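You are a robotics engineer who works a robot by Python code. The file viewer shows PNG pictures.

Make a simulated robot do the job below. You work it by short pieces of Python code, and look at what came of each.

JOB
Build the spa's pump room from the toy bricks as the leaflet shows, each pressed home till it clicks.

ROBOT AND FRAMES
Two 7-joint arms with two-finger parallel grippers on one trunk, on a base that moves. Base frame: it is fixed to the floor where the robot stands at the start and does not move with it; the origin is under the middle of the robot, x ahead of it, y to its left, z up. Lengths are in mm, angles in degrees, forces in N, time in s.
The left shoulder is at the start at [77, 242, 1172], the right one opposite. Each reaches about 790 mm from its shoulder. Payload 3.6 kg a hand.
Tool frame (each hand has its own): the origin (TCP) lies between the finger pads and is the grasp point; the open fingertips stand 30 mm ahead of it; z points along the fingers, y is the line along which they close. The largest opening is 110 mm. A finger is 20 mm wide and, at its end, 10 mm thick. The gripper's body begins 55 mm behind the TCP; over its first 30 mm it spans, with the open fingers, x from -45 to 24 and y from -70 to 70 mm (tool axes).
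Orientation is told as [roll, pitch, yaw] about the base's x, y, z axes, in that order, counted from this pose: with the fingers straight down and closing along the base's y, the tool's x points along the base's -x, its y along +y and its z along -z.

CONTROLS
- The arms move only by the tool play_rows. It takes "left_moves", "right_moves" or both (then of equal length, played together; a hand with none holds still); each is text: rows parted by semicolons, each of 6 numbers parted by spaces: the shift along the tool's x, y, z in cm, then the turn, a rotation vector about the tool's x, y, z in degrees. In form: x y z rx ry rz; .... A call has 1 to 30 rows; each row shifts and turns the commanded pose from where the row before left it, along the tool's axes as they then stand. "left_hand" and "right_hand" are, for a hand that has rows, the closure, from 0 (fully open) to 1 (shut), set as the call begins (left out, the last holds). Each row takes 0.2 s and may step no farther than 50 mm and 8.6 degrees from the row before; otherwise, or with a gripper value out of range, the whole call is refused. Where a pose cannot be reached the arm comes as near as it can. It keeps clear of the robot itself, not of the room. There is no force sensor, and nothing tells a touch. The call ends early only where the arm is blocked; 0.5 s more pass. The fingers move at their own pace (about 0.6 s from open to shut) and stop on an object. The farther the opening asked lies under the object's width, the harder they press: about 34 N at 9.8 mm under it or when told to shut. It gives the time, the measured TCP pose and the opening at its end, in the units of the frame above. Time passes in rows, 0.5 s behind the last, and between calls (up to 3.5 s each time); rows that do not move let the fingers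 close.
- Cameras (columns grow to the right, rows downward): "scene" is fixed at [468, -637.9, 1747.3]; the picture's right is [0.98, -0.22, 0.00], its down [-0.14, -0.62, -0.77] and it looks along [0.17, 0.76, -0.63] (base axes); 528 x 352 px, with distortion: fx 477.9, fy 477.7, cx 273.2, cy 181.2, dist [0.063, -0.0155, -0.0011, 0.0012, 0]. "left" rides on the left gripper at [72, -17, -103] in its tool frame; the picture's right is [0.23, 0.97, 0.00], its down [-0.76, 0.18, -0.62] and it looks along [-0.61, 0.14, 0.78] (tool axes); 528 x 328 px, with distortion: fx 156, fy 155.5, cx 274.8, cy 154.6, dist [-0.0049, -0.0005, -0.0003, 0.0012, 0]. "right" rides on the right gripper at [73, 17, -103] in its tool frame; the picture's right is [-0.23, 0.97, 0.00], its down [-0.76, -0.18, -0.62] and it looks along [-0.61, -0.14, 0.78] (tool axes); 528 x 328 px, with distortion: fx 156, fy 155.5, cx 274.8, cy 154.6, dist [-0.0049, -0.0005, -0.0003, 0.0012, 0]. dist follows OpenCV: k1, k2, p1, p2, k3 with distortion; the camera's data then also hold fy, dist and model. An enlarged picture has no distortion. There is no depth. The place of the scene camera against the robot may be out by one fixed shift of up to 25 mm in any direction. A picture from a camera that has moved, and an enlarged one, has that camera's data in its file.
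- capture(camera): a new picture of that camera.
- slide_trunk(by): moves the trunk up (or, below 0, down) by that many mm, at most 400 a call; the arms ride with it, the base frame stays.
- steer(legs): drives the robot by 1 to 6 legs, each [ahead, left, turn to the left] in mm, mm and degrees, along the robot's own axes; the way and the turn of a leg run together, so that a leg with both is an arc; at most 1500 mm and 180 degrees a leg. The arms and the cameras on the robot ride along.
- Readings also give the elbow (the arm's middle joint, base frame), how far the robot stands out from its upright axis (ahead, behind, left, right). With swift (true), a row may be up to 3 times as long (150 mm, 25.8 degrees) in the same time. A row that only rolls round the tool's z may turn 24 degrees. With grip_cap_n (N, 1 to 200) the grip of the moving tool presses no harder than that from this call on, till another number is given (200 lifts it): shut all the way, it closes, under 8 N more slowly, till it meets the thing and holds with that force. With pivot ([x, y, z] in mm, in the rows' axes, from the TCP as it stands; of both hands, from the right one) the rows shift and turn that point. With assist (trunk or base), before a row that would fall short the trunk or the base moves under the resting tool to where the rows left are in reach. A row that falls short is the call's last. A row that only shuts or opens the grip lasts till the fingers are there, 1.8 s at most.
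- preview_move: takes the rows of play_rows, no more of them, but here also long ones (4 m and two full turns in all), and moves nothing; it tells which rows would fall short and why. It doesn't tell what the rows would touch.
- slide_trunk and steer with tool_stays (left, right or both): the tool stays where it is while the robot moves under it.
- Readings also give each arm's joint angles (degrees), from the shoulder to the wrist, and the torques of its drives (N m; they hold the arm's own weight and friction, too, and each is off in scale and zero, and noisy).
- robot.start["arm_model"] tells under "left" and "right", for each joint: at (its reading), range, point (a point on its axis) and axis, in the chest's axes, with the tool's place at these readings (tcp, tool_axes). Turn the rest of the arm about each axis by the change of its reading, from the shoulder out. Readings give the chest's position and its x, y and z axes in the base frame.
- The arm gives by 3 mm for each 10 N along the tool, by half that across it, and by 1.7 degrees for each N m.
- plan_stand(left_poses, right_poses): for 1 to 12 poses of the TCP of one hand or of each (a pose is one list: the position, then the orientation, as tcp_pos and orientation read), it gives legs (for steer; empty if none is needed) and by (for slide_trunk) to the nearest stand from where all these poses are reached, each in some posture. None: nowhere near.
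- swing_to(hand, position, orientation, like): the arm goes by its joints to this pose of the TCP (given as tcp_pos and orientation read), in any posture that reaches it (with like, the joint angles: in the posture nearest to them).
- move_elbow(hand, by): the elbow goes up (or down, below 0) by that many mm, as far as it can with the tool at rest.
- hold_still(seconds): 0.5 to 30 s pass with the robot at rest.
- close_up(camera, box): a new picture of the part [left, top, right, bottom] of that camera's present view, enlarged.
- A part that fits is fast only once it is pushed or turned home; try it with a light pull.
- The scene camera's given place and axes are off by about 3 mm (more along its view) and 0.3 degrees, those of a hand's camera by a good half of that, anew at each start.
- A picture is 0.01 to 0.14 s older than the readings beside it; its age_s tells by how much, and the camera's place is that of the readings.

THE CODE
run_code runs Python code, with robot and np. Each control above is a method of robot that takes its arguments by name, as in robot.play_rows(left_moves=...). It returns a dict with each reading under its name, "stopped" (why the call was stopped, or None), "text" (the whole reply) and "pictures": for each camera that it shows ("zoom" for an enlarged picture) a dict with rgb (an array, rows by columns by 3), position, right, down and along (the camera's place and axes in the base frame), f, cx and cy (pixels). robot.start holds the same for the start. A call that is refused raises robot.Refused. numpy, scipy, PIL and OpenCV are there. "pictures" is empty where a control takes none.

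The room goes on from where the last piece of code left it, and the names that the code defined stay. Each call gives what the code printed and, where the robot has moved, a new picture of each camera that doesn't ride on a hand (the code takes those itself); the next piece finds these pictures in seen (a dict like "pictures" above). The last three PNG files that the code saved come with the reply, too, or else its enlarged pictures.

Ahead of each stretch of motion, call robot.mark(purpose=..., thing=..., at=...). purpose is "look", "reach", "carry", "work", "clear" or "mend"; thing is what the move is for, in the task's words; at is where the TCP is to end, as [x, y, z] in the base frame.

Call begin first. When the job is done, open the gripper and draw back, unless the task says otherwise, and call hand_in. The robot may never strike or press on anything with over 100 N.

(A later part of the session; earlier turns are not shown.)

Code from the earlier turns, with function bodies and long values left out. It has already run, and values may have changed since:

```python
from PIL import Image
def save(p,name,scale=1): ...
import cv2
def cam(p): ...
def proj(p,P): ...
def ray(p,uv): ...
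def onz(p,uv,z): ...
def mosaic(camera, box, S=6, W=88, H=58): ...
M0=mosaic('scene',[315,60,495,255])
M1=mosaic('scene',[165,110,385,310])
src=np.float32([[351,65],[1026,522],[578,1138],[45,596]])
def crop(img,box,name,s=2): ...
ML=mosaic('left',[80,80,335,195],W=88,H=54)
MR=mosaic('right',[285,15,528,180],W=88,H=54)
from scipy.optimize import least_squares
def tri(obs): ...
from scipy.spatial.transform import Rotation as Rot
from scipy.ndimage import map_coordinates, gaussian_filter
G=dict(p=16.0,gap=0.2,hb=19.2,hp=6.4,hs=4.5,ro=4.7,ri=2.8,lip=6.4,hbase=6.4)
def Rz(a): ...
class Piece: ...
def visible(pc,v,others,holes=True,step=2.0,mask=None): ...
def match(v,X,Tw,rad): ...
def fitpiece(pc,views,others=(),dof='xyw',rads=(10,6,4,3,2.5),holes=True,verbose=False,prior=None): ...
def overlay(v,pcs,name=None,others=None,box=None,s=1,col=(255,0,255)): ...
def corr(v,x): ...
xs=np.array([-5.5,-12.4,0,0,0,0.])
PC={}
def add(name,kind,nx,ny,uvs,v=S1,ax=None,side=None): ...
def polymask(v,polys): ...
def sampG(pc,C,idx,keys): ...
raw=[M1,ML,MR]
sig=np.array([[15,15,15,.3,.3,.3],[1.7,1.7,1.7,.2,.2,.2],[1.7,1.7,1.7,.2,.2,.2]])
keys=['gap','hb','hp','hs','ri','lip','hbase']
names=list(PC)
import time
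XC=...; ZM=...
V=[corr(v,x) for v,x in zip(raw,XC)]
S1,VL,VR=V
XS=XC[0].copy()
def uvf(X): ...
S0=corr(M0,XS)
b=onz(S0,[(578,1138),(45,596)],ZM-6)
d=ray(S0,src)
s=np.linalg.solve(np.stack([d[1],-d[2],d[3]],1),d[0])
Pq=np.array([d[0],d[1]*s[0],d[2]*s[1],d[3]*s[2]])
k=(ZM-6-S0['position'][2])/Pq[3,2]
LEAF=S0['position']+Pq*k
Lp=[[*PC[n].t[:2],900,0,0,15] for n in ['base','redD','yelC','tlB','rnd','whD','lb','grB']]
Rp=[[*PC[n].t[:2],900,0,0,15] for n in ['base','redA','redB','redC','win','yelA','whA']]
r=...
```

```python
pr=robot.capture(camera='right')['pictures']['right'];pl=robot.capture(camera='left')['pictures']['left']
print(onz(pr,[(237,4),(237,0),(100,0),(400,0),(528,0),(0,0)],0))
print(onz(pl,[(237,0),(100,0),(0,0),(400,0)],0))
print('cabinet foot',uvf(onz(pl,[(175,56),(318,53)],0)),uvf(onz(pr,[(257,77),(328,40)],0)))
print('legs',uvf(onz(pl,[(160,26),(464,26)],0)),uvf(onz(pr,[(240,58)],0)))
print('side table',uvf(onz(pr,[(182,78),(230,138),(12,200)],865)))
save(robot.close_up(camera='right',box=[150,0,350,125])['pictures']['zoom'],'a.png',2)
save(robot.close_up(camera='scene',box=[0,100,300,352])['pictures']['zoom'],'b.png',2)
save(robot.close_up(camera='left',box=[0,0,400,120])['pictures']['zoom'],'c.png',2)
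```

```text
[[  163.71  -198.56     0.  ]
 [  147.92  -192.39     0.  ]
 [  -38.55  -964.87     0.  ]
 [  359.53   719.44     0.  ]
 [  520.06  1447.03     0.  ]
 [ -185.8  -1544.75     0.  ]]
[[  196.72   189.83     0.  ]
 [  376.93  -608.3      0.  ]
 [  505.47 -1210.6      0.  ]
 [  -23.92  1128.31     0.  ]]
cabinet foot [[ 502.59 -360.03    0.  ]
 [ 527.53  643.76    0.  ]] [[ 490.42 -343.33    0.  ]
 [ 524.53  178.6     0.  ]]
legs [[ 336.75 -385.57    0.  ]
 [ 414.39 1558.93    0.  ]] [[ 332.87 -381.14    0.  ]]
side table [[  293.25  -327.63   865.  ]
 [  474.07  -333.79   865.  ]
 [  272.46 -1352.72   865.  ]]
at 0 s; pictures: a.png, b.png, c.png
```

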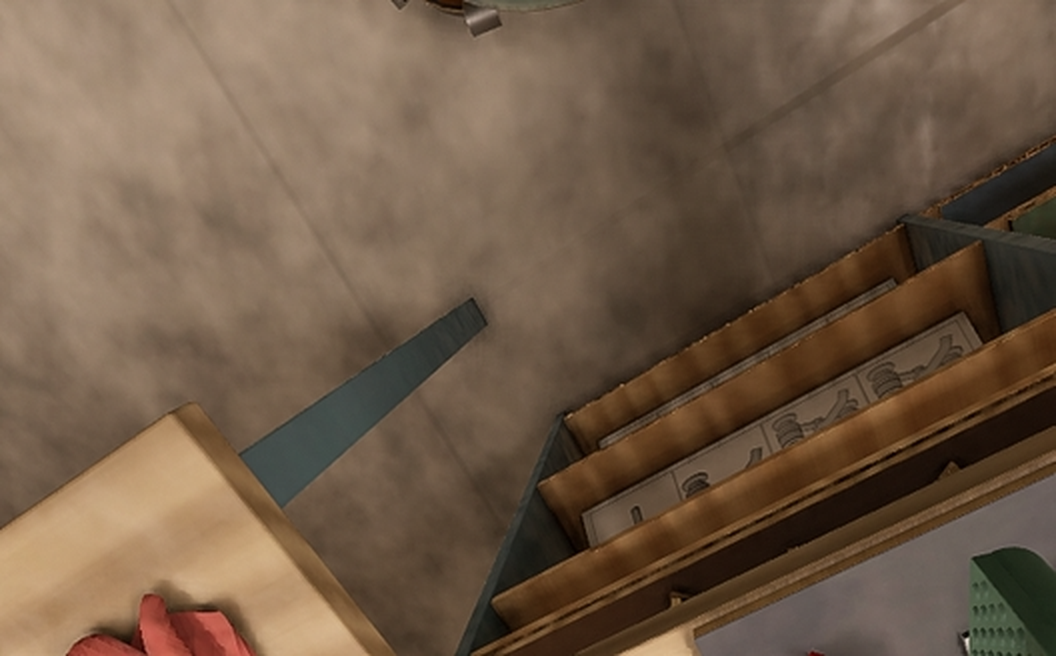

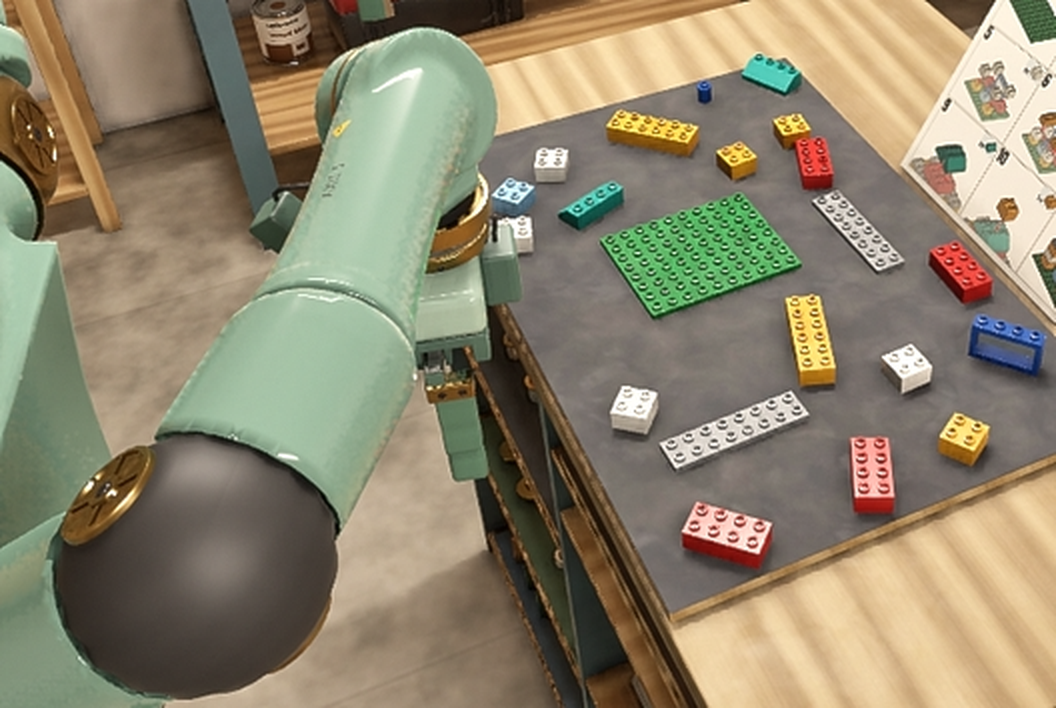

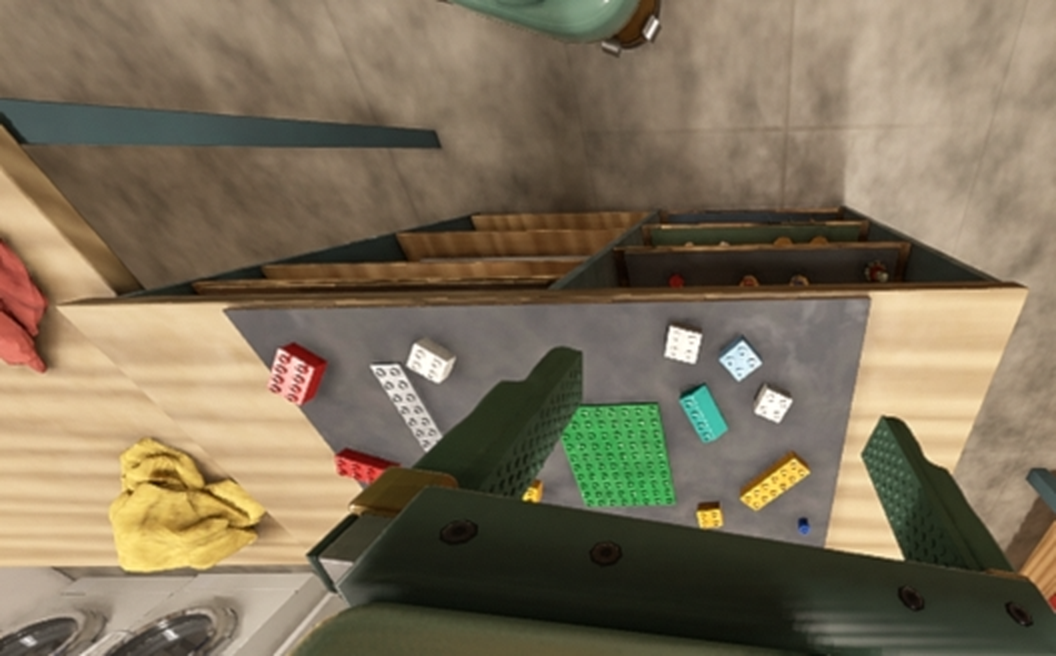

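```python
AM=robot.start['arm_model']
R0T=np.diag([-1.,1,-1])
def ori2R(o): return Rot.from_euler('xyz',o,degrees=True).as_matrix()@R0T
def R2ori(R): return Rot.from_matrix(R@R0T).as_euler('xyz',degrees=True)
def rod(a,th):
    K=np.array([[0,-a[2],a[1]],[a[2],0,-a[0]],[-a[1],a[0],0]]);return np.eye(3)+np.sin(th)*K+(1-np.cos(th))*K@K
def fk(h,q):
    m=AM[h];R=np.eye(3);t=np.zeros(3);ax=[];pt=[]
    for i in range(7):
        a=np.array(m['axis'][i]);a=a/np.linalg.norm(a);p=np.array(m['point'][i])
        ax.append(R@a);pt.append(R@p+t)
        Ri=rod(a,np.radians(q[i]-m['at'][i]));t=t+R@(p-Ri@p);R=R@Ri
    tcp=R@np.array(m['tcp'])+t;Rt=R@np.array(m['tool_axes']).T
    ax=np.array(ax);pt=np.array(pt)
    J=np.vstack([np.cross(ax,tcp-pt).T,ax.T])
    return tcp,Rt,J,pt
def ik(h,p,R,q0,it=60):
    rg=np.array(AM[h]['range']);q=np.array(q0,float);mid=rg.mean(1);half=(rg[:,1]-rg[:,0])/2
    for k in range(it):
        t,Rt,J,pt=fk(h,q);e=np.r_[(p-t)/300,Rot.from_matrix(R@Rt.T).as_rotvec()];J=J.copy();J[:3]/=300
        Ji=J.T@np.linalg.inv(J@J.T+1e-3*np.eye(6));n=np.linalg.norm(e)
        dq=Ji@(e*min(1,0.3/max(n,1e-9)))
        if k<it-8: dq+=(np.eye(7)-Ji@J)@(-0.15*((q-mid)/half)**5)
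        q=np.clip(q+np.degrees(dq),rg[:,0],rg[:,1])
    t,Rt,J,pt=fk(h,q)
    return q,np.linalg.norm(p-t)+300*np.linalg.norm(Rot.from_matrix(R@Rt.T).as_rotvec()),np.min(np.minimum(q-rg[:,0],rg[:,1]-q))
CP0=np.array(robot.start['chest position']);CA0=np.array(robot.start['chest axes']).T
for h in('left','right'):
    t,Rt,J,pt=fk(h,AM[h]['at']);print(CP0+CA0@t,R2ori(CA0@Rt))
for dx in (20,30,35,40,45,50):
    r=robot.preview_move(left_moves=f"{-dx} -21 28 0 0 0");print(dx,r['text'])
```

```text
[ 359.69  459.81 1187.34] [-0.01 -0.02  0.04]
[ 409.47  -27.39 1148.12] [-0.01  0.03  0.04]
20 every row is in reach
30 left hand would fall short: row 1 (row 1: joint 1, 2 at its end (1 is at the shoulder); short by 83.0 mm and 0.0 degrees; another posture of the arm reaches the last pose; with assist the robot looks for a place from which the rows are in reach)
35 left hand would fall short: row 1 (row 1: joint 1, 2 at its end (1 is at the shoulder); short by 131.0 mm and 0.0 degrees; the last pose is in reach with the trunk moved by -100.0 mm; with assist the robot looks for a place from which the rows are in reach)
40 left hand would fall short: row 1 (row 1: joint 1, 2 at its end (1 is at the shoulder); short by 179.0 mm and 0.0 degrees; the last pose is in reach with the trunk moved by -250.0 mm; with assist the robot looks for a place from which the rows are in reach)
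45 left hand would fall short: row 1 (row 1: joint 1, 2 at its end (1 is at the shoulder); short by 227.0 mm and 0.0 degrees; no clear posture reaches the last pose from here; it does with the base 200.0 mm ahead and 0.0 to the left; with assist the robot looks for a place from which the rows are in reach)
50 left hand would fall short: row 1 (row 1: joint 1, 2 at its end (1 is at the shoulder); short by 277.0 mm and 0.0 degrees; no clear posture reaches the last pose from here; it does with the base 200.0 mm ahead and 0.0 to the left and the trunk moved by -150.0; with assist the robot looks for a place from which the rows are in reach)
at 0 s; pictures: scene
```

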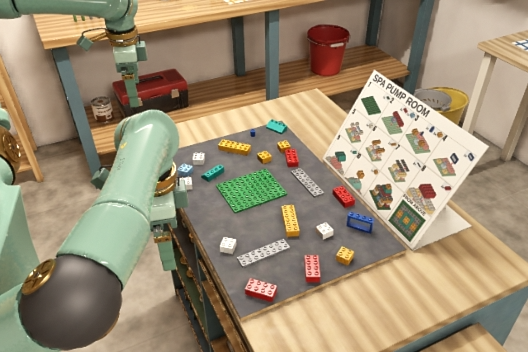

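```python
def ps(**kw):
    r=robot.plan_stand(**kw)
    if r['legs']: print(r['legs'],r['by'],'u,v',uvf([r['legs'][0][0],r['legs'][0][1],0])[0,:2])
    else: print(r['legs'],r['by'])
def W(u,v,z=0): return Rz(15.5)@np.array([u,v,z])
for u in (900,950,1000,1050,1100,1150):
    ps(left_poses=[[*W(u,400,905),0,0,15]])
print()
for u in (800,850,880,910,950):
    ps(left_poses=[[*W(u,400,905),0,0,15]],right_poses=[[*W(u,-50,905),0,0,15]])
print()
ps(left_poses=[[*PC[n].t[:2],905,0,0,15] for n in ['base','tlB']],right_poses=[[*PC[n].t[:2],905,0,0,15] for n in ['base','win']])
ps(left_poses=[[*PC[n].t[:2],905,0,0,15] for n in ['base','tlB','whD']],right_poses=[[*PC[n].t[:2],905,0,0,15] for n in ['base','redC','redA']])
```

```text
[[150.0, 225.0, 0.0], [0.0, 0.0, -15.0]] -100.0 u,v [204.67 176.73]
[[150.0, 300.0, 0.0], [0.0, 0.0, -15.0]] -200.0 u,v [224.72 249.  ]
[[150.0, 375.0, 0.0], [0.0, 0.0, -30.0]] -100.0 u,v [244.76 321.28]
[[150.0, 375.0, 0.0], [0.0, 0.0, -30.0]] -100.0 u,v [244.76 321.28]
[[375.0, 1050.0, 0.0], [0.0, 0.0, -90.0]] 0.0 u,v [641.96 911.6 ]
[[375.0, 1050.0, 0.0], [0.0, 0.0, -90.0]] 0.0 u,v [641.96 911.6 ]

[[150.0, 150.0, 0.0], [0.0, 0.0, 15.0]] -200.0 u,v [184.63 104.46]
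[[150.0, 225.0, 0.0], [0.0, 0.0, 15.0]] -200.0 u,v [204.67 176.73]
[[150.0, 225.0, 0.0], [0.0, 0.0, 15.0]] -200.0 u,v [204.67 176.73]
[[150.0, 225.0, 0.0], [0.0, 0.0, 15.0]] -200.0 u,v [204.67 176.73]
None None

None None
None None
at 0 s; pictures: scene
```

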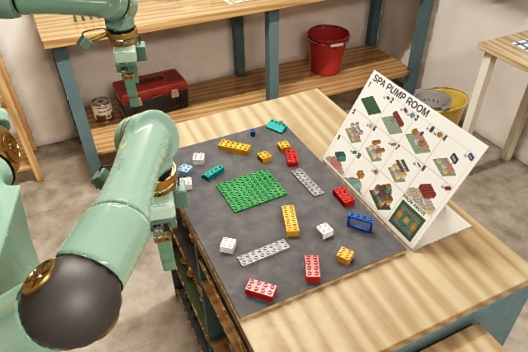

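```python
def chest(u,v,hd,d):
    pit=9.15+0.06*d;b=W(u,v);R=Rz(hd)@Rot.from_euler('y',pit,degrees=True).as_matrix()
    return b+Rz(hd)@np.array([358*np.sin(np.radians(pit)),0,1174-d]),R
rng=np.random.default_rng(0)
def best(h,C,P,psi,n=8,q0=None):
    p=C[1].T@(np.array(P)-C[0]);R=C[1].T@ori2R([0,0,psi]);rg=np.array(AM[h]['range']);out=[]
    for k in range(n):
        q,e,m=ik(h,p,R,rng.uniform(rg[:,0],rg[:,1])*0.7+0.3*rg.mean(1) if q0 is None else q0)
        if e<2: out.append((m,q))
    return sorted(out,key=lambda a:-a[0])
C=chest(225,177,14,150)
for h in('left','right'):
    for m,q in best(h,C,[625,366,925],15.5,30):
        el=C[0]+C[1]@fk(h,q)[3][3]
        print(h,round(m),q.round(),uvf(el).round())
```

```text
left 40 [ 126.   17.  -92.  103. -108.  108. -128.] [[ 656.  472. 1110.]]
left 40 [ 129.   17.  -96.  103. -103.  104. -127.] [[ 651.  471. 1124.]]
left 40 [ 129.   17.  -96.  103. -103.  104. -127.] [[ 650.  471. 1126.]]
left 40 [ 129.   17.  -96.  103. -102.  103. -127.] [[ 650.  471. 1127.]]
left 40 [ 130.   17.  -97.  103. -102.  103. -127.] [[ 649.  470. 1129.]]
left 40 [ 130.   17.  -97.  103. -101.  102. -127.] [[ 648.  470. 1131.]]
left 38 [ 132.   17.  -99.  103.  -99.  101. -126.] [[ 646.  469. 1137.]]
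left 22 [ 127.   17.  -94.  103.  142. -106.  120.] [[ 653.  471. 1118.]]
left 22 [ 128.   17.  -94.  103.  142. -106.  119.] [[ 653.  471. 1119.]]
left 22 [ 128.   17.  -95.  103.  142. -105.  119.] [[ 651.  471. 1123.]]
left 22 [ 129.   17.  -95.  103.  142. -105.  119.] [[ 651.  471. 1123.]]
right 32 [ 129.    9.  -96.   96. -102.  103. -129.] [[ 641.  -97. 1127.]]
right 32 [ 130.    9.  -97.   96. -101.  103. -129.] [[ 640.  -97. 1130.]]
right 32 [ 131.    9.  -98.   96.  -99.  101. -128.] [[ 638.  -96. 1135.]]
right 22 [ 126.    9.  -92.   96.  142. -108.  119.] [[ 646.  -99. 1113.]]
right 22 [ 126.    9.  -92.   96.  142. -108.  119.] [[ 646.  -99. 1113.]]
right 22 [ 126.    9.  -93.   96.  142. -107.  119.] [[ 645.  -99. 1114.]]
right 22 [ 126.    9.  -93.   96.  142. -107.  119.] [[ 645.  -99. 1114.]]
right 22 [ 126.    9.  -93.   96.  142. -107.  119.] [[ 645.  -98. 1115.]]
right 22 [ 127.    9.  -93.   96.  142. -106.  118.] [[ 644.  -98. 1117.]]
at 0 s; pictures: none, as the robot has not moved
```

```python
PICK=dict(redA=-31.9,redD=83.3,lb=53,rnd=30,yelB=19.9,yelC=7.8,win=52.5,whA=-26.5,whB=17.4,whC=-11.5,whD=-1.8,y6A=-31.4,y6B=84.2,grA=15.8,grB=105.8,redB=-12.5,redC=12.3,tlA=126.3,tlB=40.4,yelA=46.5)
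POS=[(n,[*PC[n].t[:2],907],PICK[n]) for n in PICK]+[('b0',[625,366,910],15.5),('b1',[625,366,1060],15.5),('b2',[625,366,980],105.5),('b3',[625,366,980],-74.5)]
qn=[129,17,-96,103,-103,104,-127]
def ev(h,st,POS,verbose=False):
    C=chest(*st);o=[]
    for n,P,psi in POS:
        p=C[1].T@(np.array(P)-C[0]);R=C[1].T@ori2R([0,0,psi]);q,e,m=ik(h,p,R,qn,it=40)
        o.append(m if e<2 else -e)
        if verbose:print(n,psi,round(o[-1]),q.round(),uvf(C[0]+C[1]@fk(h,q)[3][3]).round())
    return np.array(o)
res_=[]
for hd in (30,45,60):
  for v in (240,300,360):
    for d in (50,150,220):
        o=ev('right',(205,v,hd,d),POS);print(hd,v,d,[(POS[i][0],int(o[i])) for i in np.argsort(o)[:5]])
```

```text
30 240 50 [('tlB', -451), ('grB', -384), ('redD', -274), ('win', -259), ('b2', -229)]
30 240 150 [('grB', -389), ('yelA', -294), ('win', -275), ('y6B', -268), ('b2', -262)]
30 240 220 [('grB', -409), ('yelA', -368), ('y6B', -307), ('win', -304), ('b2', -294)]
30 300 50 [('grB', -408), ('win', -313), ('y6B', -287), ('yelA', -287), ('redD', -274)]
30 300 150 [('grB', -419), ('yelA', -367), ('y6B', -352), ('win', -329), ('b2', -301)]
30 300 220 [('yelA', -467), ('grB', -443), ('y6B', -401), ('win', -360), ('b2', -338)]
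30 360 50 [('grB', -442), ('win', -376), ('y6B', -363), ('yelA', -350), ('b2', -308)]
30 360 150 [('grB', -458), ('y6B', -438), ('yelA', -434), ('win', -390), ('b2', -356)]
30 360 220 [('yelA', -586), ('y6B', -532), ('grB', -485), ('win', -423), ('b2', -401)]
45 240 50 [('grB', -350), ('win', -275), ('y6B', -256), ('yelA', -223), ('b2', -214)]
45 240 150 [('grB', -384), ('win', -358), ('y6B', -285), ('yelA', -278), ('b2', -266)]
45 240 220 [('grB', -419), ('win', -358), ('y6B', -339), ('yelA', -327), ('b2', -312)]
45 300 50 [('grB', -392), ('win', -333), ('yelA', -288), ('b2', -287), ('y6B', -280)]
45 300 150 [('grB', -443), ('win', -361), ('y6B', -351), ('b2', -347), ('yelA', -341)]
45 300 220 [('grB', -506), ('b2', -469), ('y6B', -408), ('yelA', -390), ('win', -383)]
45 360 50 [('grB', -448), ('win', -394), ('b2', -368), ('yelA', -358), ('y6B', -344)]
45 360 150 [('grB', -523), ('b2', -473), ('y6B', -417), ('yelA', -408), ('win', -407)]
45 360 220 [('grB', -600), ('b2', -573), ('y6B', -474), ('yelA', -458), ('win', -449)]
60 240 50 [('grB', -388), ('win', -276), ('yelA', -271), ('b2', -261), ('y6B', -250)]
60 240 150 [('grB', -405), ('redA', -377), ('y6B', -352), ('yelA', -340), ('win', -330)]
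60 240 220 [('b3', -487), ('grB', -442), ('y6B', -421), ('yelA', -398), ('win', -380)]
60 300 50 [('grB', -404), ('yelA', -341), ('win', -340), ('y6B', -326), ('b2', -283)]
60 300 150 [('grB', -447), ('y6B', -421), ('yelA', -406), ('win', -393), ('b2', -377)]
60 300 220 [('grB', -496), ('y6B', -490), ('yelA', -464), ('b2', -446), ('win', -445)]
60 360 50 [('grB', -445), ('yelA', -415), ('win', -412), ('y6B', -400), ('b2', -356)]
60 360 150 [('grB', -502), ('y6B', -488), ('yelA', -480), ('win', -465), ('b2', -457)]
60 360 220 [('y6B', -555), ('grB', -554), ('yelA', -542), ('b2', -530), ('win', -523)]
at 0 s; pictures: none, as the robot has not moved
```

```python
def ik2(h,C,P,psi,q0=qn):
    p=C[1].T@(np.array(P)-C[0]);R=C[1].T@ori2R([0,0,psi])
    rg=np.array(AM[h]['range'])[:6];q=np.array(q0,float);mid=rg.mean(1);half=(rg[:,1]-rg[:,0])/2
    for k in range(40):
        t,Rt,J,pt=fk(h,q);e=np.r_[(p-t)/300,np.cross(Rt[:,2],R[:,2])[:2]];J=J[:5,:6].copy();J[:3]/=300
        z=R[:,2];e1=np.cross(z,[0,1,0]);e1/=np.linalg.norm(e1);e2=np.cross(z,e1)
        Jf=fk(h,q)[2][3:,:6];c=np.cross(Rt[:,2],z);e[3:]=[c@e1,c@e2];J[3]=e1@Jf;J[4]=e2@Jf
        Ji=J.T@np.linalg.inv(J@J.T+1e-3*np.eye(5));n=np.linalg.norm(e);dq=Ji@(e*min(1,0.3/max(n,1e-9)))
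        if k<34: dq+=(np.eye(6)-Ji@J)@(-0.15*((q[:6]-mid)/half)**5)
        q[:6]=np.clip(q[:6]+np.degrees(dq),rg[:,0],rg[:,1])
    t,Rt,J,pt=fk(h,q);a=Rot.from_matrix(R@Rt.T).as_rotvec()@J[3:,6];q[6]=(q[6]+np.degrees(a)+180)%360-180
    err=np.linalg.norm(p-t)+300*np.linalg.norm(np.cross(Rt[:,2],R[:,2]))
    return q,(np.min(np.minimum(q[:6]-rg[:,0],rg[:,1]-q[:6])) if err<2 else -err)
P2=[(n,[*PC[n].t[:2],907]) for n in ['redA','redB','redC','win','yelA','whA','whD','lb','whC','tlB','rnd','yelC']]+[('b0',[625,366,910]),('b1',[625,366,1060])]
for hd in (30,45,60):
  for v in (240,300,360):
    for d in (50,150,220):
        C=chest(205,v,hd,d);o=np.array([ik2('right',C,P,15.5)[1] for n,P in P2]);print(hd,v,d,[(P2[i][0],int(o[i])) for i in np.argsort(o)[:5]])
print()
for d in (100,150,200,250):
  C=chest(215,177,14,d)
  for h in ('left','right'):
    print(d,h,[(n,int(ik2(h,C,P,15.5)[1])) for n,P in P2])
```

```text
30 240 50 [('tlB', -532), ('whA', -52), ('rnd', -21), ('redA', 5), ('whD', 17)]
30 240 150 [('tlB', -416), ('whA', -80), ('redA', 4), ('rnd', 10), ('whD', 13)]
30 240 220 [('tlB', -250), ('whA', -56), ('redA', 8), ('yelA', 11), ('b1', 11)]
30 300 50 [('tlB', -224), ('whA', -38), ('whD', 7), ('redA', 14), ('lb', 20)]
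30 300 150 [('tlB', -134), ('whA', -58), ('whD', 3), ('redA', 13), ('lb', 15)]
30 300 220 [('whA', -30), ('tlB', -28), ('yelA', 4), ('whD', 6), ('b1', 7)]
30 360 50 [('tlB', -25), ('whD', -6), ('whA', -2), ('lb', 10), ('redA', 22)]
30 360 150 [('whD', -35), ('whA', -15), ('lb', 5), ('redA', 13), ('b0', 16)]
30 360 220 [('yelA', -24), ('whD', -10), ('b1', 0), ('whA', 2), ('redA', 7)]
45 240 50 [('whA', -128), ('tlB', -23), ('redA', 0), ('whD', 3), ('b0', 15)]
45 240 150 [('whA', -117), ('redA', -31), ('whD', -5), ('b0', 10), ('lb', 11)]
45 240 220 [('whA', -72), ('redA', -36), ('win', -22), ('b1', -2), ('whD', 2)]
45 300 50 [('whA', -81), ('whD', -44), ('redA', -8), ('lb', 5), ('b0', 12)]
45 300 150 [('whD', -74), ('whA', -60), ('redA', -47), ('lb', 1), ('b1', 7)]
45 300 220 [('b1', -124), ('redA', -54), ('whD', -48), ('whA', -16), ('lb', 3)]
45 360 50 [('whD', -95), ('lb', -26), ('whA', -12), ('redA', -3), ('whC', 9)]
45 360 150 [('b1', -335), ('whD', -128), ('lb', -57), ('redA', -50), ('whA', -24)]
45 360 220 [('b1', -409), ('whD', -100), ('redA', -61), ('lb', -34), ('whA', -27)]
60 240 50 [('redA', -166), ('whA', -112), ('whD', -70), ('lb', 1), ('redB', 2)]
60 240 150 [('b1', -318), ('redA', -164), ('whA', -108), ('whD', -103), ('redB', -32)]
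60 240 220 [('redA', -156), ('whA', -84), ('whD', -76), ('redB', -46), ('lb', 0)]
60 300 50 [('redA', -176), ('whD', -135), ('whA', -70), ('lb', -55), ('redB', 2)]
60 300 150 [('redA', -182), ('whD', -165), ('whA', -112), ('lb', -87), ('redB', -32)]
60 300 220 [('redA', -199), ('whD', -130), ('whA', -127), ('lb', -64), ('redB', -50)]
60 360 50 [('whD', -226), ('redA', -167), ('whA', -159), ('lb', -112), ('whC', -23)]
60 360 150 [('redA', -205), ('whD', -203), ('whA', -155), ('lb', -142), ('whC', -53)]
60 360 220 [('redA', -223), ('whD', -147), ('whA', -142), ('lb', -112), ('whC', -33)]

100 left [('redA', -212), ('redB', -303), ('redC', -217), ('win', -705), ('yelA', -342), ('whA', 7), ('whD', 1), ('lb', 0), ('whC', 10), ('tlB', 41), ('rnd', 42), ('yelC', 41), ('b0', 38), ('b1', 34)]
100 right [('redA', 3), ('redB', 32), ('redC', 25), ('win', 41), ('yelA', 43), ('whA', 1), ('whD', 11), ('lb', 2), ('whC', -46), ('tlB', -506), ('rnd', -258), ('yelC', -598), ('b0', 31), ('b1', 29)]
150 left [('redA', -224), ('redB', -297), ('redC', -185), ('win', -670), ('yelA', -331), ('whA', 7), ('whD', 0), ('lb', -4), ('whC', 8), ('tlB', 40), ('rnd', 43), ('yelC', 42), ('b0', 39), ('b1', 26)]
150 right [('redA', 1), ('redB', 29), ('redC', 30), ('win', 41), ('yelA', 42), ('whA', 0), ('whD', 12), ('lb', 2), ('whC', -45), ('tlB', -732), ('rnd', -239), ('yelC', -565), ('b0', 31), ('b1', 26)]
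200 left [('redA', -237), ('redB', -312), ('redC', -115), ('win', -540), ('yelA', -361), ('whA', 7), ('whD', 2), ('lb', 0), ('whC', 9), ('tlB', 37), ('rnd', 34), ('yelC', 37), ('b0', 34), ('b1', 18)]
200 right [('redA', 3), ('redB', 29), ('redC', 32), ('win', 37), ('yelA', 33), ('whA', 2), ('whD', 12), ('lb', 2), ('whC', -47), ('tlB', -705), ('rnd', -187), ('yelC', -334), ('b0', 32), ('b1', 18)]
250 left [('redA', -254), ('redB', -337), ('redC', -376), ('win', -236), ('yelA', -263), ('whA', 7), ('whD', 6), ('lb', 4), ('whC', 12), ('tlB', 28), ('rnd', 25), ('yelC', 28), ('b0', 27), ('b1', 9)]
250 right [('redA', 6), ('redB', 23), ('redC', 30), ('win', 28), ('yelA', 24), ('whA', 6), ('whD', 12), ('lb', 2), ('whC', -53), ('tlB', -542), ('rnd', -207), ('yelC', -388), ('b0', 27), ('b1', 9)]
at 0 s; pictures: none, as the robot has not moved
```

```python
robot.mark(purpose='reach',thing='red 2x4 brick',at=[582,16,907])
r=robot.slide_trunk(by=-150);print(r['text']);LAST=r
```

```text
clock: 2.4
left_tcp_pos: [383.8, 458.6, 1019.6]
left_orientation: [0.1, 3.4, 0.1]
left_width: 109.9
left_joint angles: [38.0, 122.6, -6.5, 111.1, 163.8, -116.9, 53.5]
left_joint torques: [3.79, 10.62, 4.27, -4.27, 0.04, 0.08, -0.17]
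left_elbow: [110.9, 507.8, 1185.9]
right_tcp_pos: [411.2, -28.9, 998.7]
right_orientation: [0.0, 0.0, -0.1]
right_width: 110.1
right_joint angles: [140.3, 19.4, -89.2, 111.7, -93.5, 108.7, -122.5]
right_joint torques: [14.58, 1.53, 4.1, -3.42, -0.16, 0.01, -0.07]
right_elbow: [400.2, -318.7, 1176.9]
trunk travel left (down, up): [-138.0, 625.0]
robot x, y, heading: [-0.3, 0.5, -0.3]
stands out: [479.0, 277.0, 579.0, 370.0]
chest position: [117.5, -0.7, 1024.0]
chest axes: [[0.9448, 0.0, -0.3275], [-0.0001, 1.0, -0.0002], [0.3275, 0.0002, 0.9448]]
the left hand was carried 23.0 mm aside
at 2 s; pictures: scene
```

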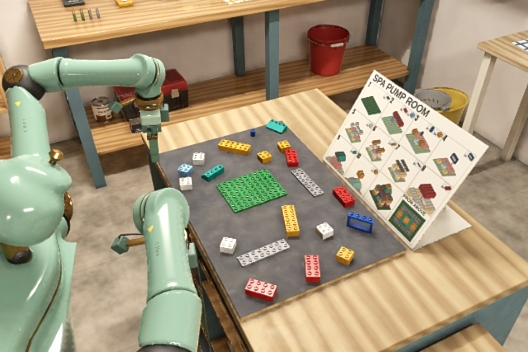

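```python
def chest(u,v,hd,d):
    pit=9.15+0.0665*d;b=W(u,v);R=Rz(hd)@Rot.from_euler('y',pit,degrees=True).as_matrix()
    return b+Rz(hd)@np.array([358*np.sin(np.radians(pit)),0,1174-d]),R
LN=['lb','whD','whC','tlA','tlB','rnd','redD'];RN=['redA','whA','grA','win','redC','grB','yelA']
for u in (150,170,190,210):
  for v in (140,170,200):
    C=chest(u,v,14,150);s=''
    for h,NN in(('left',LN),('right',RN)):
        for n in NN:
            q,m=ik2(h,C,[*PC[n].t[:2],907],15.5);s+=f' {n}:{m:.0f}'
    print(u,v,s)
```

```text
150 140  lb:10 whD:8 whC:21 tlA:26 tlB:-83 rnd:41 redD:26 redA:12 whA:15 grA:26 win:-3 redC:-247 grB:-75 yelA:42
150 170  lb:11 whD:11 whC:21 tlA:27 tlB:-107 rnd:41 redD:12 redA:13 whA:13 grA:25 win:-2 redC:-113 grB:-31 yelA:42
150 200  lb:12 whD:14 whC:22 tlA:30 tlB:-237 rnd:42 redD:-16 redA:15 whA:11 grA:24 win:-3 redC:-67 grB:-13 yelA:42
170 140  lb:6 whD:5 whC:17 tlA:21 tlB:-8 rnd:42 redD:33 redA:8 whA:11 grA:21 win:37 redC:-93 grB:-16 yelA:43
170 170  lb:7 whD:7 whC:17 tlA:23 tlB:-4 rnd:42 redD:28 redA:9 whA:9 grA:20 win:37 redC:-53 grB:9 yelA:43
170 200  lb:8 whD:10 whC:18 tlA:25 tlB:-4 rnd:42 redD:22 redA:11 whA:7 grA:20 win:37 redC:-42 grB:19 yelA:42
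190 140  lb:2 whD:1 whC:13 tlA:17 tlB:35 rnd:43 redD:38 redA:4 whA:8 grA:17 win:41 redC:-8 grB:11 yelA:43
190 170  lb:3 whD:3 whC:13 tlA:19 tlB:36 rnd:43 redD:33 redA:5 whA:5 grA:16 win:41 redC:15 grB:19 yelA:42
190 200  lb:5 whD:7 whC:14 tlA:21 tlB:36 rnd:43 redD:28 redA:7 whA:3 grA:16 win:41 redC:25 grB:25 yelA:42
210 140  lb:-16 whD:-20 whC:8 tlA:13 tlB:41 rnd:43 redD:41 redA:0 whA:4 grA:13 win:42 redC:24 grB:17 yelA:42
210 170  lb:-8 whD:0 whC:9 tlA:15 tlB:41 rnd:43 redD:37 redA:1 whA:1 grA:12 win:42 redC:30 grB:23 yelA:42
210 200  lb:1 whD:3 whC:9 tlA:17 tlB:41 rnd:43 redD:32 redA:3 whA:-5 grA:11 win:41 redC:34 grB:29 yelA:42
at 2 s; pictures: none, as the robot has not moved
```

```python
r=robot.steer(legs=[[154.6,220.7,14.2]]);print(r['text']);LAST=r
print(uvf([*r['robot x, y, heading'][:2],0]))
```

```text
clock: 5.2
left_tcp_pos: [385.4, 777.5, 1019.5]
left_orientation: [0.1, 3.4, 14.3]
left_width: 109.9
left_joint angles: [37.9, 122.5, -6.5, 111.1, 163.8, -116.9, 53.5]
left_joint torques: [4.08, 11.12, 4.66, -3.8, 0.09, 0.02, -0.12]
left_elbow: [107.1, 757.0, 1182.4]
right_tcp_pos: [529.9, 308.4, 997.6]
right_orientation: [0.0, 0.0, 14.1]
right_width: 110.1
right_joint angles: [140.3, 19.3, -89.3, 111.6, -93.5, 108.7, -122.6]
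right_joint torques: [14.67, 1.62, 4.49, -3.24, -0.04, 0.02, -0.04]
right_elbow: [588.1, 27.0, 1175.4]
trunk travel left (down, up): [-138.0, 625.0]
robot x, y, heading: [124.3, 237.0, 14.2]
stands out: [480.0, 299.0, 579.0, 370.0]
chest position: [240.1, 266.4, 1024.3]
chest axes: [[0.9157, 0.2316, -0.3283], [-0.2452, 0.9695, 0.0001], [0.3183, 0.0804, 0.9446]]
[[183.11 195.16   0.  ]]
at 5 s; pictures: scene
```

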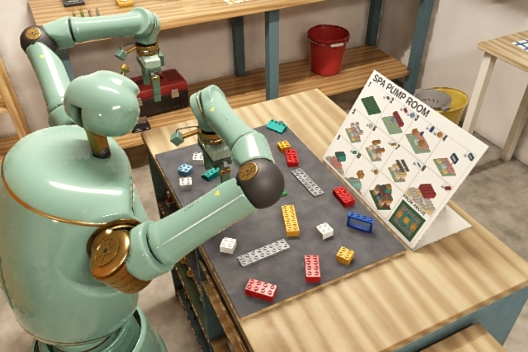

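```python
class Box:
    nx=ny=30
    def __init__(s,R,t,lo,hi): s.R,s.t,s.lo,s.hi=R,t,np.array(lo,float),np.array(hi,float)
    def hides(s,C,X,grow=0):
        c=s.R.T@(C-s.t);x=(X-s.t)@s.R;d=c-x
        with np.errstate(divide='ignore',invalid='ignore'):
            a=(s.lo-x)/d;b=(s.hi-x)/d
        t0=np.maximum(np.minimum(a,b).max(1),0);t1=np.minimum(np.maximum(a,b).min(1),1)
        return t1>t0
def tool(h,r=None):
    r=r or LAST;return np.array(r[h+'_tcp_pos'],float),ori2R(r[h+'_orientation'])
def gripboxes(h,r=None):
    r=r or LAST;t,R=tool(h,r);w=r[h+'_width']/2;B=[]
    for s in(-1,1):
        for (x,y0,y1,z0,z1) in [(12,-1,13,8,32),(15,-1,20,-15,10),(16,-1,26,-45,-15),(20,-3,30,-58,-40)]:
            B.append(Box(R,t,[-x,min(s*(w+y0),s*(w+y1)),z0],[x,max(s*(w+y0),s*(w+y1)),z1]))
    B.append(Box(R,t,[-45,-75,-120],[26,75,-53]))
    return B
def drawboxes(im,v,B):
    for b in B:
        c=np.array([[x,y,z] for x in(b.lo[0],b.hi[0]) for y in(b.lo[1],b.hi[1]) for z in(b.lo[2],b.hi[2])])@b.R.T+b.t
        if (((c-v['position'])@v['along'])<5).any():continue
        u=proj(v,c)
        for i in range(8):
            for j in(1,2,4):
                if not i&j: cv2.line(im,tuple(np.int32(u[i])),tuple(np.int32(u[i|j])),(0,255,255),1)
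    return im
v=mosaic('right',[90,20,460,200],S=4,W=132,H=82)
im=overlay(v,list(PC.values()),others=list(PC.values())+gripboxes('right'));drawboxes(im,v,gripboxes('right'));Image.fromarray(im).save('a.png')
r_=robot.capture(camera='right');print(r_.keys());print(cam(r_['pictures']['right']))
t,R=tool('right');print(R.T@(r_['pictures']['right']['position']-t),[R.T@r_['pictures']['right'][k] for k in('right','down','along')])
```

```text
dict_keys(['stopped', 'text', 'taken', 'pictures'])
{'position': array([ 456.1,  308.2, 1101.5]), 'right': array([-0.02,  1.  , -0.  ]), 'down': array([0.78, 0.01, 0.62]), 'along': array([ 0.62,  0.01, -0.78]), 'f': 156.0, 'cx': 274.8, 'cy': 154.6, 'fy': 155.5, 'dist': array([-0., -0., -0.,  0.,  0.]), 'model': 'radial', 'age_s': 0.042}
[  71.63   17.78 -103.9 ] [array([-0.23,  0.97,  0.  ]), array([-0.76, -0.18, -0.62]), array([-0.61, -0.14,  0.78])]
at 5 s; pictures: a.png
```

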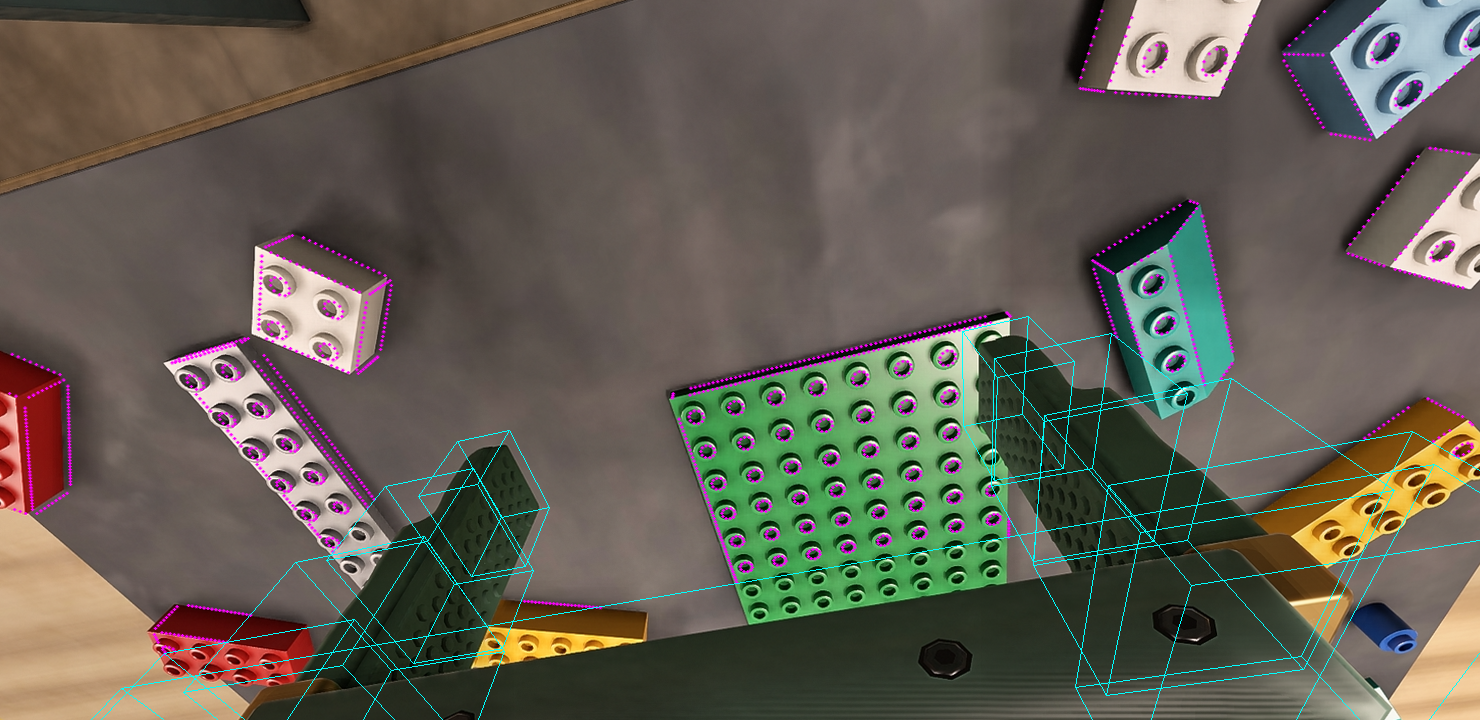

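```python
print(r_['text'],r_['taken'])
def gripboxes(h,r=None,tr=None):
    r=r or LAST;t,R=tr or tool(h,r);w=r[h+'_width']/2;B=[]
    for s in(-1,1):
        for (x,y0,y1,z0,z1) in [(11,-0.3,12,8,31.5),(13,-0.3,18,-15,10),(14,-0.3,24,-45,-15),(18,-3,28,-58,-45)]:
            B.append(Box(R,t,[-x,min(s*(w+y0),s*(w+y1)),z0],[x,max(s*(w+y0),s*(w+y1)),z1]))
    B.append(Box(R,t,[-45,-75,-120],[24.3,75,-55]))
    return B
def fitcam(v,pcs,occ,rads=(10,6,4,3,2.5),step=3.0):
    x=np.zeros(6);match(v,np.array([v['position']+v['along']*100]),np.array([v['right']]),2)
    for k,rad in enumerate(rads):
        u=corr(v,x)
        if k in(0,2):
            Xs=[];Ts=[];Ks=[]
            for pc in pcs:
                P,T,K,_=visible(pc,u,occ,step=step)
                if len(P)>=8: Xs.append(P@pc.R.T+pc.t);Ts.append(T@pc.R.T);Ks.append(K)
            X=np.concatenate(Xs);T=np.concatenate(Ts);K=np.concatenate(Ks)
        q,n,w=match(u,X,T,rad);w=w*np.array([1,.5,.6])[K]
        o=least_squares(lambda x:np.r_[((proj(corr(v,x),X)-q)*n).sum(1)*w,x/np.array([2,2,2,.4,.4,.4])*.5],x,loss='cauchy',f_scale=max(.5,rad/5));x=o.x
    e=((proj(corr(v,x),X)-q)*n).sum(1);g=w>.1
    return corr(v,x),x,(int(g.sum()),round(float(np.median(abs(e[g]))),2),round(float(np.mean(abs(e[g])<1.2)),2))
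u,x,st=fitcam(v,list(PC.values()),list(PC.values())+gripboxes('right'));print(x,st)
def curchest(r=None):
    r=r or LAST;return np.array(r['chest position']),np.array(r['chest axes']).T
C=curchest()
for h,NN in(('left',['redD','lb','rnd','yelB','yelC','whC','whD','y6A','grB','tlA','tlB']),('right',['redA','redB','redC','win','whA','whB','y6B','grA','grB','yelA','whD','lb'])):
    for n in NN+['base']:
        q,m=ik2(h,C,[*PC[n].t[:2],907],0);q2,m2=ik2(h,C,[*PC[n].t[:2],990],0)
        print(h,n,round(PC[n].yaw,1),round(m),round(m2),q.round(),'yaw at j7=0:',round(-q[6] if h=='left' else q[6]))
```

```text
taken 
[ 0.52  0.77 -1.37  0.03 -0.07  0.1 ] (1564, 0.19, 1.0)
left redD -96.7 27 21 [ 123.    4. -104.   45. -107.  110.  169.] yaw at j7=0: -169
left lb -37.0 5 13 [ 128.   47.  -91.  139. -106.  108. -137.] yaw at j7=0: 137
left rnd -3.3 43 34 [ 127.   37. -104.   77. -111.  109.  169.] yaw at j7=0: -169
left yelB -70.1 43 35 [ 127.   23. -103.   80. -107.  106. -173.] yaw at j7=0: 173
left yelC 7.8 36 30 [ 123.   13. -105.   50. -107.  110.  166.] yaw at j7=0: -166
left whC -11.5 15 22 [ 128.   53.  -95.  129. -110.  110. -153.] yaw at j7=0: 153
left whD 88.2 7 14 [ 129.   34.  -90.  137. -103.  103. -124.] yaw at j7=0: 124
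left y6A -31.4 42 32 [ 128.   43. -101.  102. -111.  109. -171.] yaw at j7=0: 171
left grB -74.2 -10 -106 [ 121.  -18. -105.   20. -106.  114.  166.] yaw at j7=0: -166
left tlA 36.3 22 29 [ 129.   36.  -96.  122. -107.  105. -143.] yaw at j7=0: 143
left tlB 130.4 32 -8 [ 121.   16. -107.   34. -110.  113.  145.] yaw at j7=0: -145
left base 15.5 35 34 [ 128.   12.  -99.   93. -104.  102. -147.] yaw at j7=0: 147
right redA -31.9 7 15 [ 123.   81.  -87.  137. -120.  125. -153.] yaw at j7=0: -153
right redB -102.5 36 29 [ 128.   63. -100.  108. -118.  116. -160.] yaw at j7=0: -160
right redC -77.7 16 -32 [ 119.   -1. -106.   18. -111.  116.  174.] yaw at j7=0: 174
right win -37.5 41 36 [ 124.   24. -106.   49. -110.  111. -178.] yaw at j7=0: -178
right whA -26.5 4 12 [ 128.   49.  -91.  140. -106.  108. -110.] yaw at j7=0: -110
right whB -72.6 43 33 [ 127.   39. -103.   86. -111.  109. -156.] yaw at j7=0: -156
right y6B -95.8 42 33 [ 128.   36. -101.  100. -109.  107. -137.] yaw at j7=0: -137
right grA 15.8 16 23 [ 128.   57.  -95.  128. -112.  112. -132.] yaw at j7=0: -132
right grB -74.2 23 17 [ 123.    0. -104.   44. -106.  110. -159.] yaw at j7=0: -159
right yelA -43.5 42 32 [ 128.   49. -104.   84. -115.  112. -169.] yaw at j7=0: -169
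right whD 88.2 17 18 [ 130.   -6.  -91.  103. -100.   98.  -88.] yaw at j7=0: -88
right lb -37.0 6 7 [ 130.  -17.  -92.   87. -100.  100.  -95.] yaw at j7=0: -95
right base 15.5 34 33 [ 128.   11.  -99.   92. -104.  102. -119.] yaw at j7=0: -119
at 5 s; pictures: none, as the robot has not moved
```

```python
CMD={}   # commanded pose as I track it: pos, R, unwrapped yaw
def setcmd(h,yaw=None):
    t,R=tool(h);y=LAST[h+'_orientation'][2]
    if yaw is not None: y+=360*round((yaw-y)/360)
    CMD[h]=[t,R,y]
setcmd('right')
def mkpath(h,wps,v=42.,w=8.2,blend=30.,slow_end=None,Rend=None,n=None):
    # wps: list of (pos,yaw or None). returns list of (pos,R)
    p0,R0,y0=CMD[h];P=[np.array(p0,float)]+[np.array(a[0],float) for a in wps]
    Y=[y0]+[a[1] for a in wps]
    L=np.r_[0,np.cumsum([np.linalg.norm(P[i+1]-P[i])+1e-6 for i in range(len(P)-1)])]
    kn=[i for i,y in enumerate(Y) if y is not None];Y=np.interp(L,L[kn],[Y[i] for i in kn])
    Q=[np.r_[p,y] for p,y in zip(P,Y)];D=[Q[0]]
    for i in range(1,len(Q)):
        if i<len(Q)-1:
            la,lb=L[i]-L[i-1],L[i+1]-L[i];ra=min(blend,la*(0.5 if i>1 else 0.7));rb=min(blend,lb*(0.5 if i<len(Q)-2 else 0.7))
            a=Q[i]+(Q[i-1]-Q[i])*ra/la;b=Q[i]+(Q[i+1]-Q[i])*rb/lb
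            D+=list(np.linspace(D[-1],a,30)[1:]);D+=[(1-t)**2*a+2*t*(1-t)*Q[i]+t*t*b for t in np.linspace(0,1,20)[1:]]
        else: D+=list(np.linspace(D[-1],Q[i],40)[1:])
    D=np.array(D);dp=np.linalg.norm(np.diff(D[:,:3],axis=0),axis=1);dy=abs(np.diff(D[:,3]))
    ds=np.maximum(dp/v,dy/w)+1e-9;S=np.r_[0,np.cumsum(ds)];sm=(S[1:]+S[:-1])/2
    sp=np.minimum(1,np.minimum(np.sqrt(2*0.5*sm),np.sqrt(2*0.35*(S[-1]-sm))))
    T=np.r_[0,np.cumsum(ds/np.maximum(sp,1e-3))];N=n or max(1,int(np.ceil(T[-1])))
    ts=np.linspace(0,T[-1],N+1)[1:];X=np.stack([np.interp(ts,T,D[:,k]) for k in range(4)],1)
    # tilt: blend from the present tilt to the final one
    tilt0=Rot.from_matrix(R0@ori2R([0,0,y0]).T).as_rotvec();tilt0=Rz(-y0)@tilt0
    tilt1=tilt0 if Rend is None else np.array(Rend)
    out=[]
    for k,x in enumerate(X):
        f=(k+1)/N;out.append((x[:3],Rz(x[3])@Rot.from_rotvec(tilt0*(1-f)+tilt1*f).as_matrix()@R0T,x[3]))
    return out
def torows(h,path):
    p,R,_=CMD[h];p=p.copy();rows=[]
    for q,Q,_ in path:
        d=np.round(R.T@(q-p)/10,4);a=np.round(np.degrees(Rot.from_matrix(R.T@Q).as_rotvec()),3)
        rows.append(' '.join(f'{x:.4f}' for x in np.r_[d,a]));p=p+R@d*10;R=R@Rot.from_rotvec(np.radians(a)).as_matrix()
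    return '; '.join(rows)
def still(h,n=1): return [tuple(CMD[h])]*n
def prev(**paths):
    n=max(len(p) for p in paths.values())
    return robot.preview_move(**{h+'_moves':torows(h,list(p)+[p[-1]]*(n-len(p))) for h,p in paths.items()})['text']
LOG=[]
def play(open={},check=True,extra={},**paths):
    global LAST
    n=max(len(p) for p in paths.values());kw={}
    for h,p in paths.items():
        kw[h+'_moves']=torows(h,list(p)+[p[-1]]*(n-len(p)))
    if check:
        t=robot.preview_move(**kw)['text']
        if 'every row is in reach' not in t: raise RuntimeError(t)
    for h,wd in open.items(): kw[h+'_hand']=float(np.clip(1-wd/110,0,1))
    t0=LAST['clock'];r=robot.play_rows(**kw,**extra);LAST=r
    for h,p in paths.items():
        CMD[h]=[np.array(p[-1][0]),p[-1][1],p[-1][2]];t,R=tool(h)
        print(f"{h} n={n} dt={r['clock']-t0:.1f} tcp",t,r[h+'_orientation'],'meas-cmd',t-CMD[h][0],np.degrees(Rot.from_matrix(R@CMD[h][1].T).as_rotvec()),'w',r[h+'_width'],'q',np.round(r[h+'_joint angles']))
    LOG.append(r['text'])
    if r['stopped']: print('STOPPED',r['stopped'],r['text']);raise RuntimeError('stopped')
    return r
pc=PC['redA'];p=mkpath('right',[([*pc.t[:2],985],pc.yaw),([*pc.t[:2],945],pc.yaw)],Rend=[0,0,0])
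print(len(p),prev(right=p));print(np.array([[*a[0],a[2]] for a in p]))
```

```text
10 every row is in reach
[[532.89 291.67 996.88  11.47]
 [539.19 256.5  995.36   5.93]
 [546.48 215.77 993.61  -0.48]
 [553.77 175.05 991.85  -6.89]
 [561.05 134.32 990.09 -13.3 ]
 [568.34  93.59 988.34 -19.72]
 [575.63  52.87 986.58 -26.13]
 [581.4   20.64 974.6  -31.2 ]
 [582.19  16.23 953.07 -31.89]
 [582.19  16.23 945.   -31.89]]
at 5 s; pictures: scene
```

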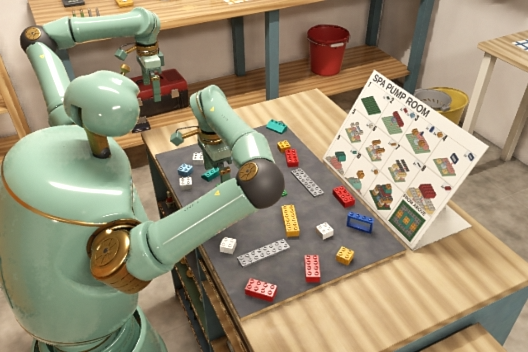

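```python
F110=mosaic('right',[190,95,380,175],S=6,W=88,H=54)
CAL={'left':[],'right':[]}
CAL['right'].append(dict(true=cam(u),rep=cam(v),tool=tool('right'),cmd=None))
for d_ in CAL['right'][-1].values():
    if isinstance(d_,dict): d_.pop('_f',None)
robot.mark(purpose='reach',thing='red 2x4 brick',at=[*pc.t[:2],909])
play(right=p,open={'right':48})
v=mosaic('right',[90,20,460,200],S=4,W=132,H=82)
u,x,st=fitcam(v,list(PC.values()),list(PC.values())+gripboxes('right'));print(x,st)
im=overlay(u,list(PC.values()),others=list(PC.values())+gripboxes('right'));drawboxes(im,v,gripboxes('right'));Image.fromarray(im).save('a.png')
t,R=tool('right');print(R.T@(v['position']-t))
F48=mosaic('right',[190,95,380,175],S=6,W=88,H=54)
Image.fromarray(np.vstack([F110['rgb'],F48['rgb']])).save('b.png')
```

```text
right n=10 dt=2.4 tcp [583.6  17.5 946.6] [0.1, -0.2, -31.5] meas-cmd [1.41 1.27 1.6 ] [-0.02 -0.22  0.39] w 47.6 q [ 147.   79. -104.  134. -114.  127. -123.]
[-0.1  -0.04  0.45 -0.14 -0.04  0.13] (333, 0.34, 0.98)
[  72.29   15.94 -100.53]
at 8 s; pictures: scene, a.png, b.png
```

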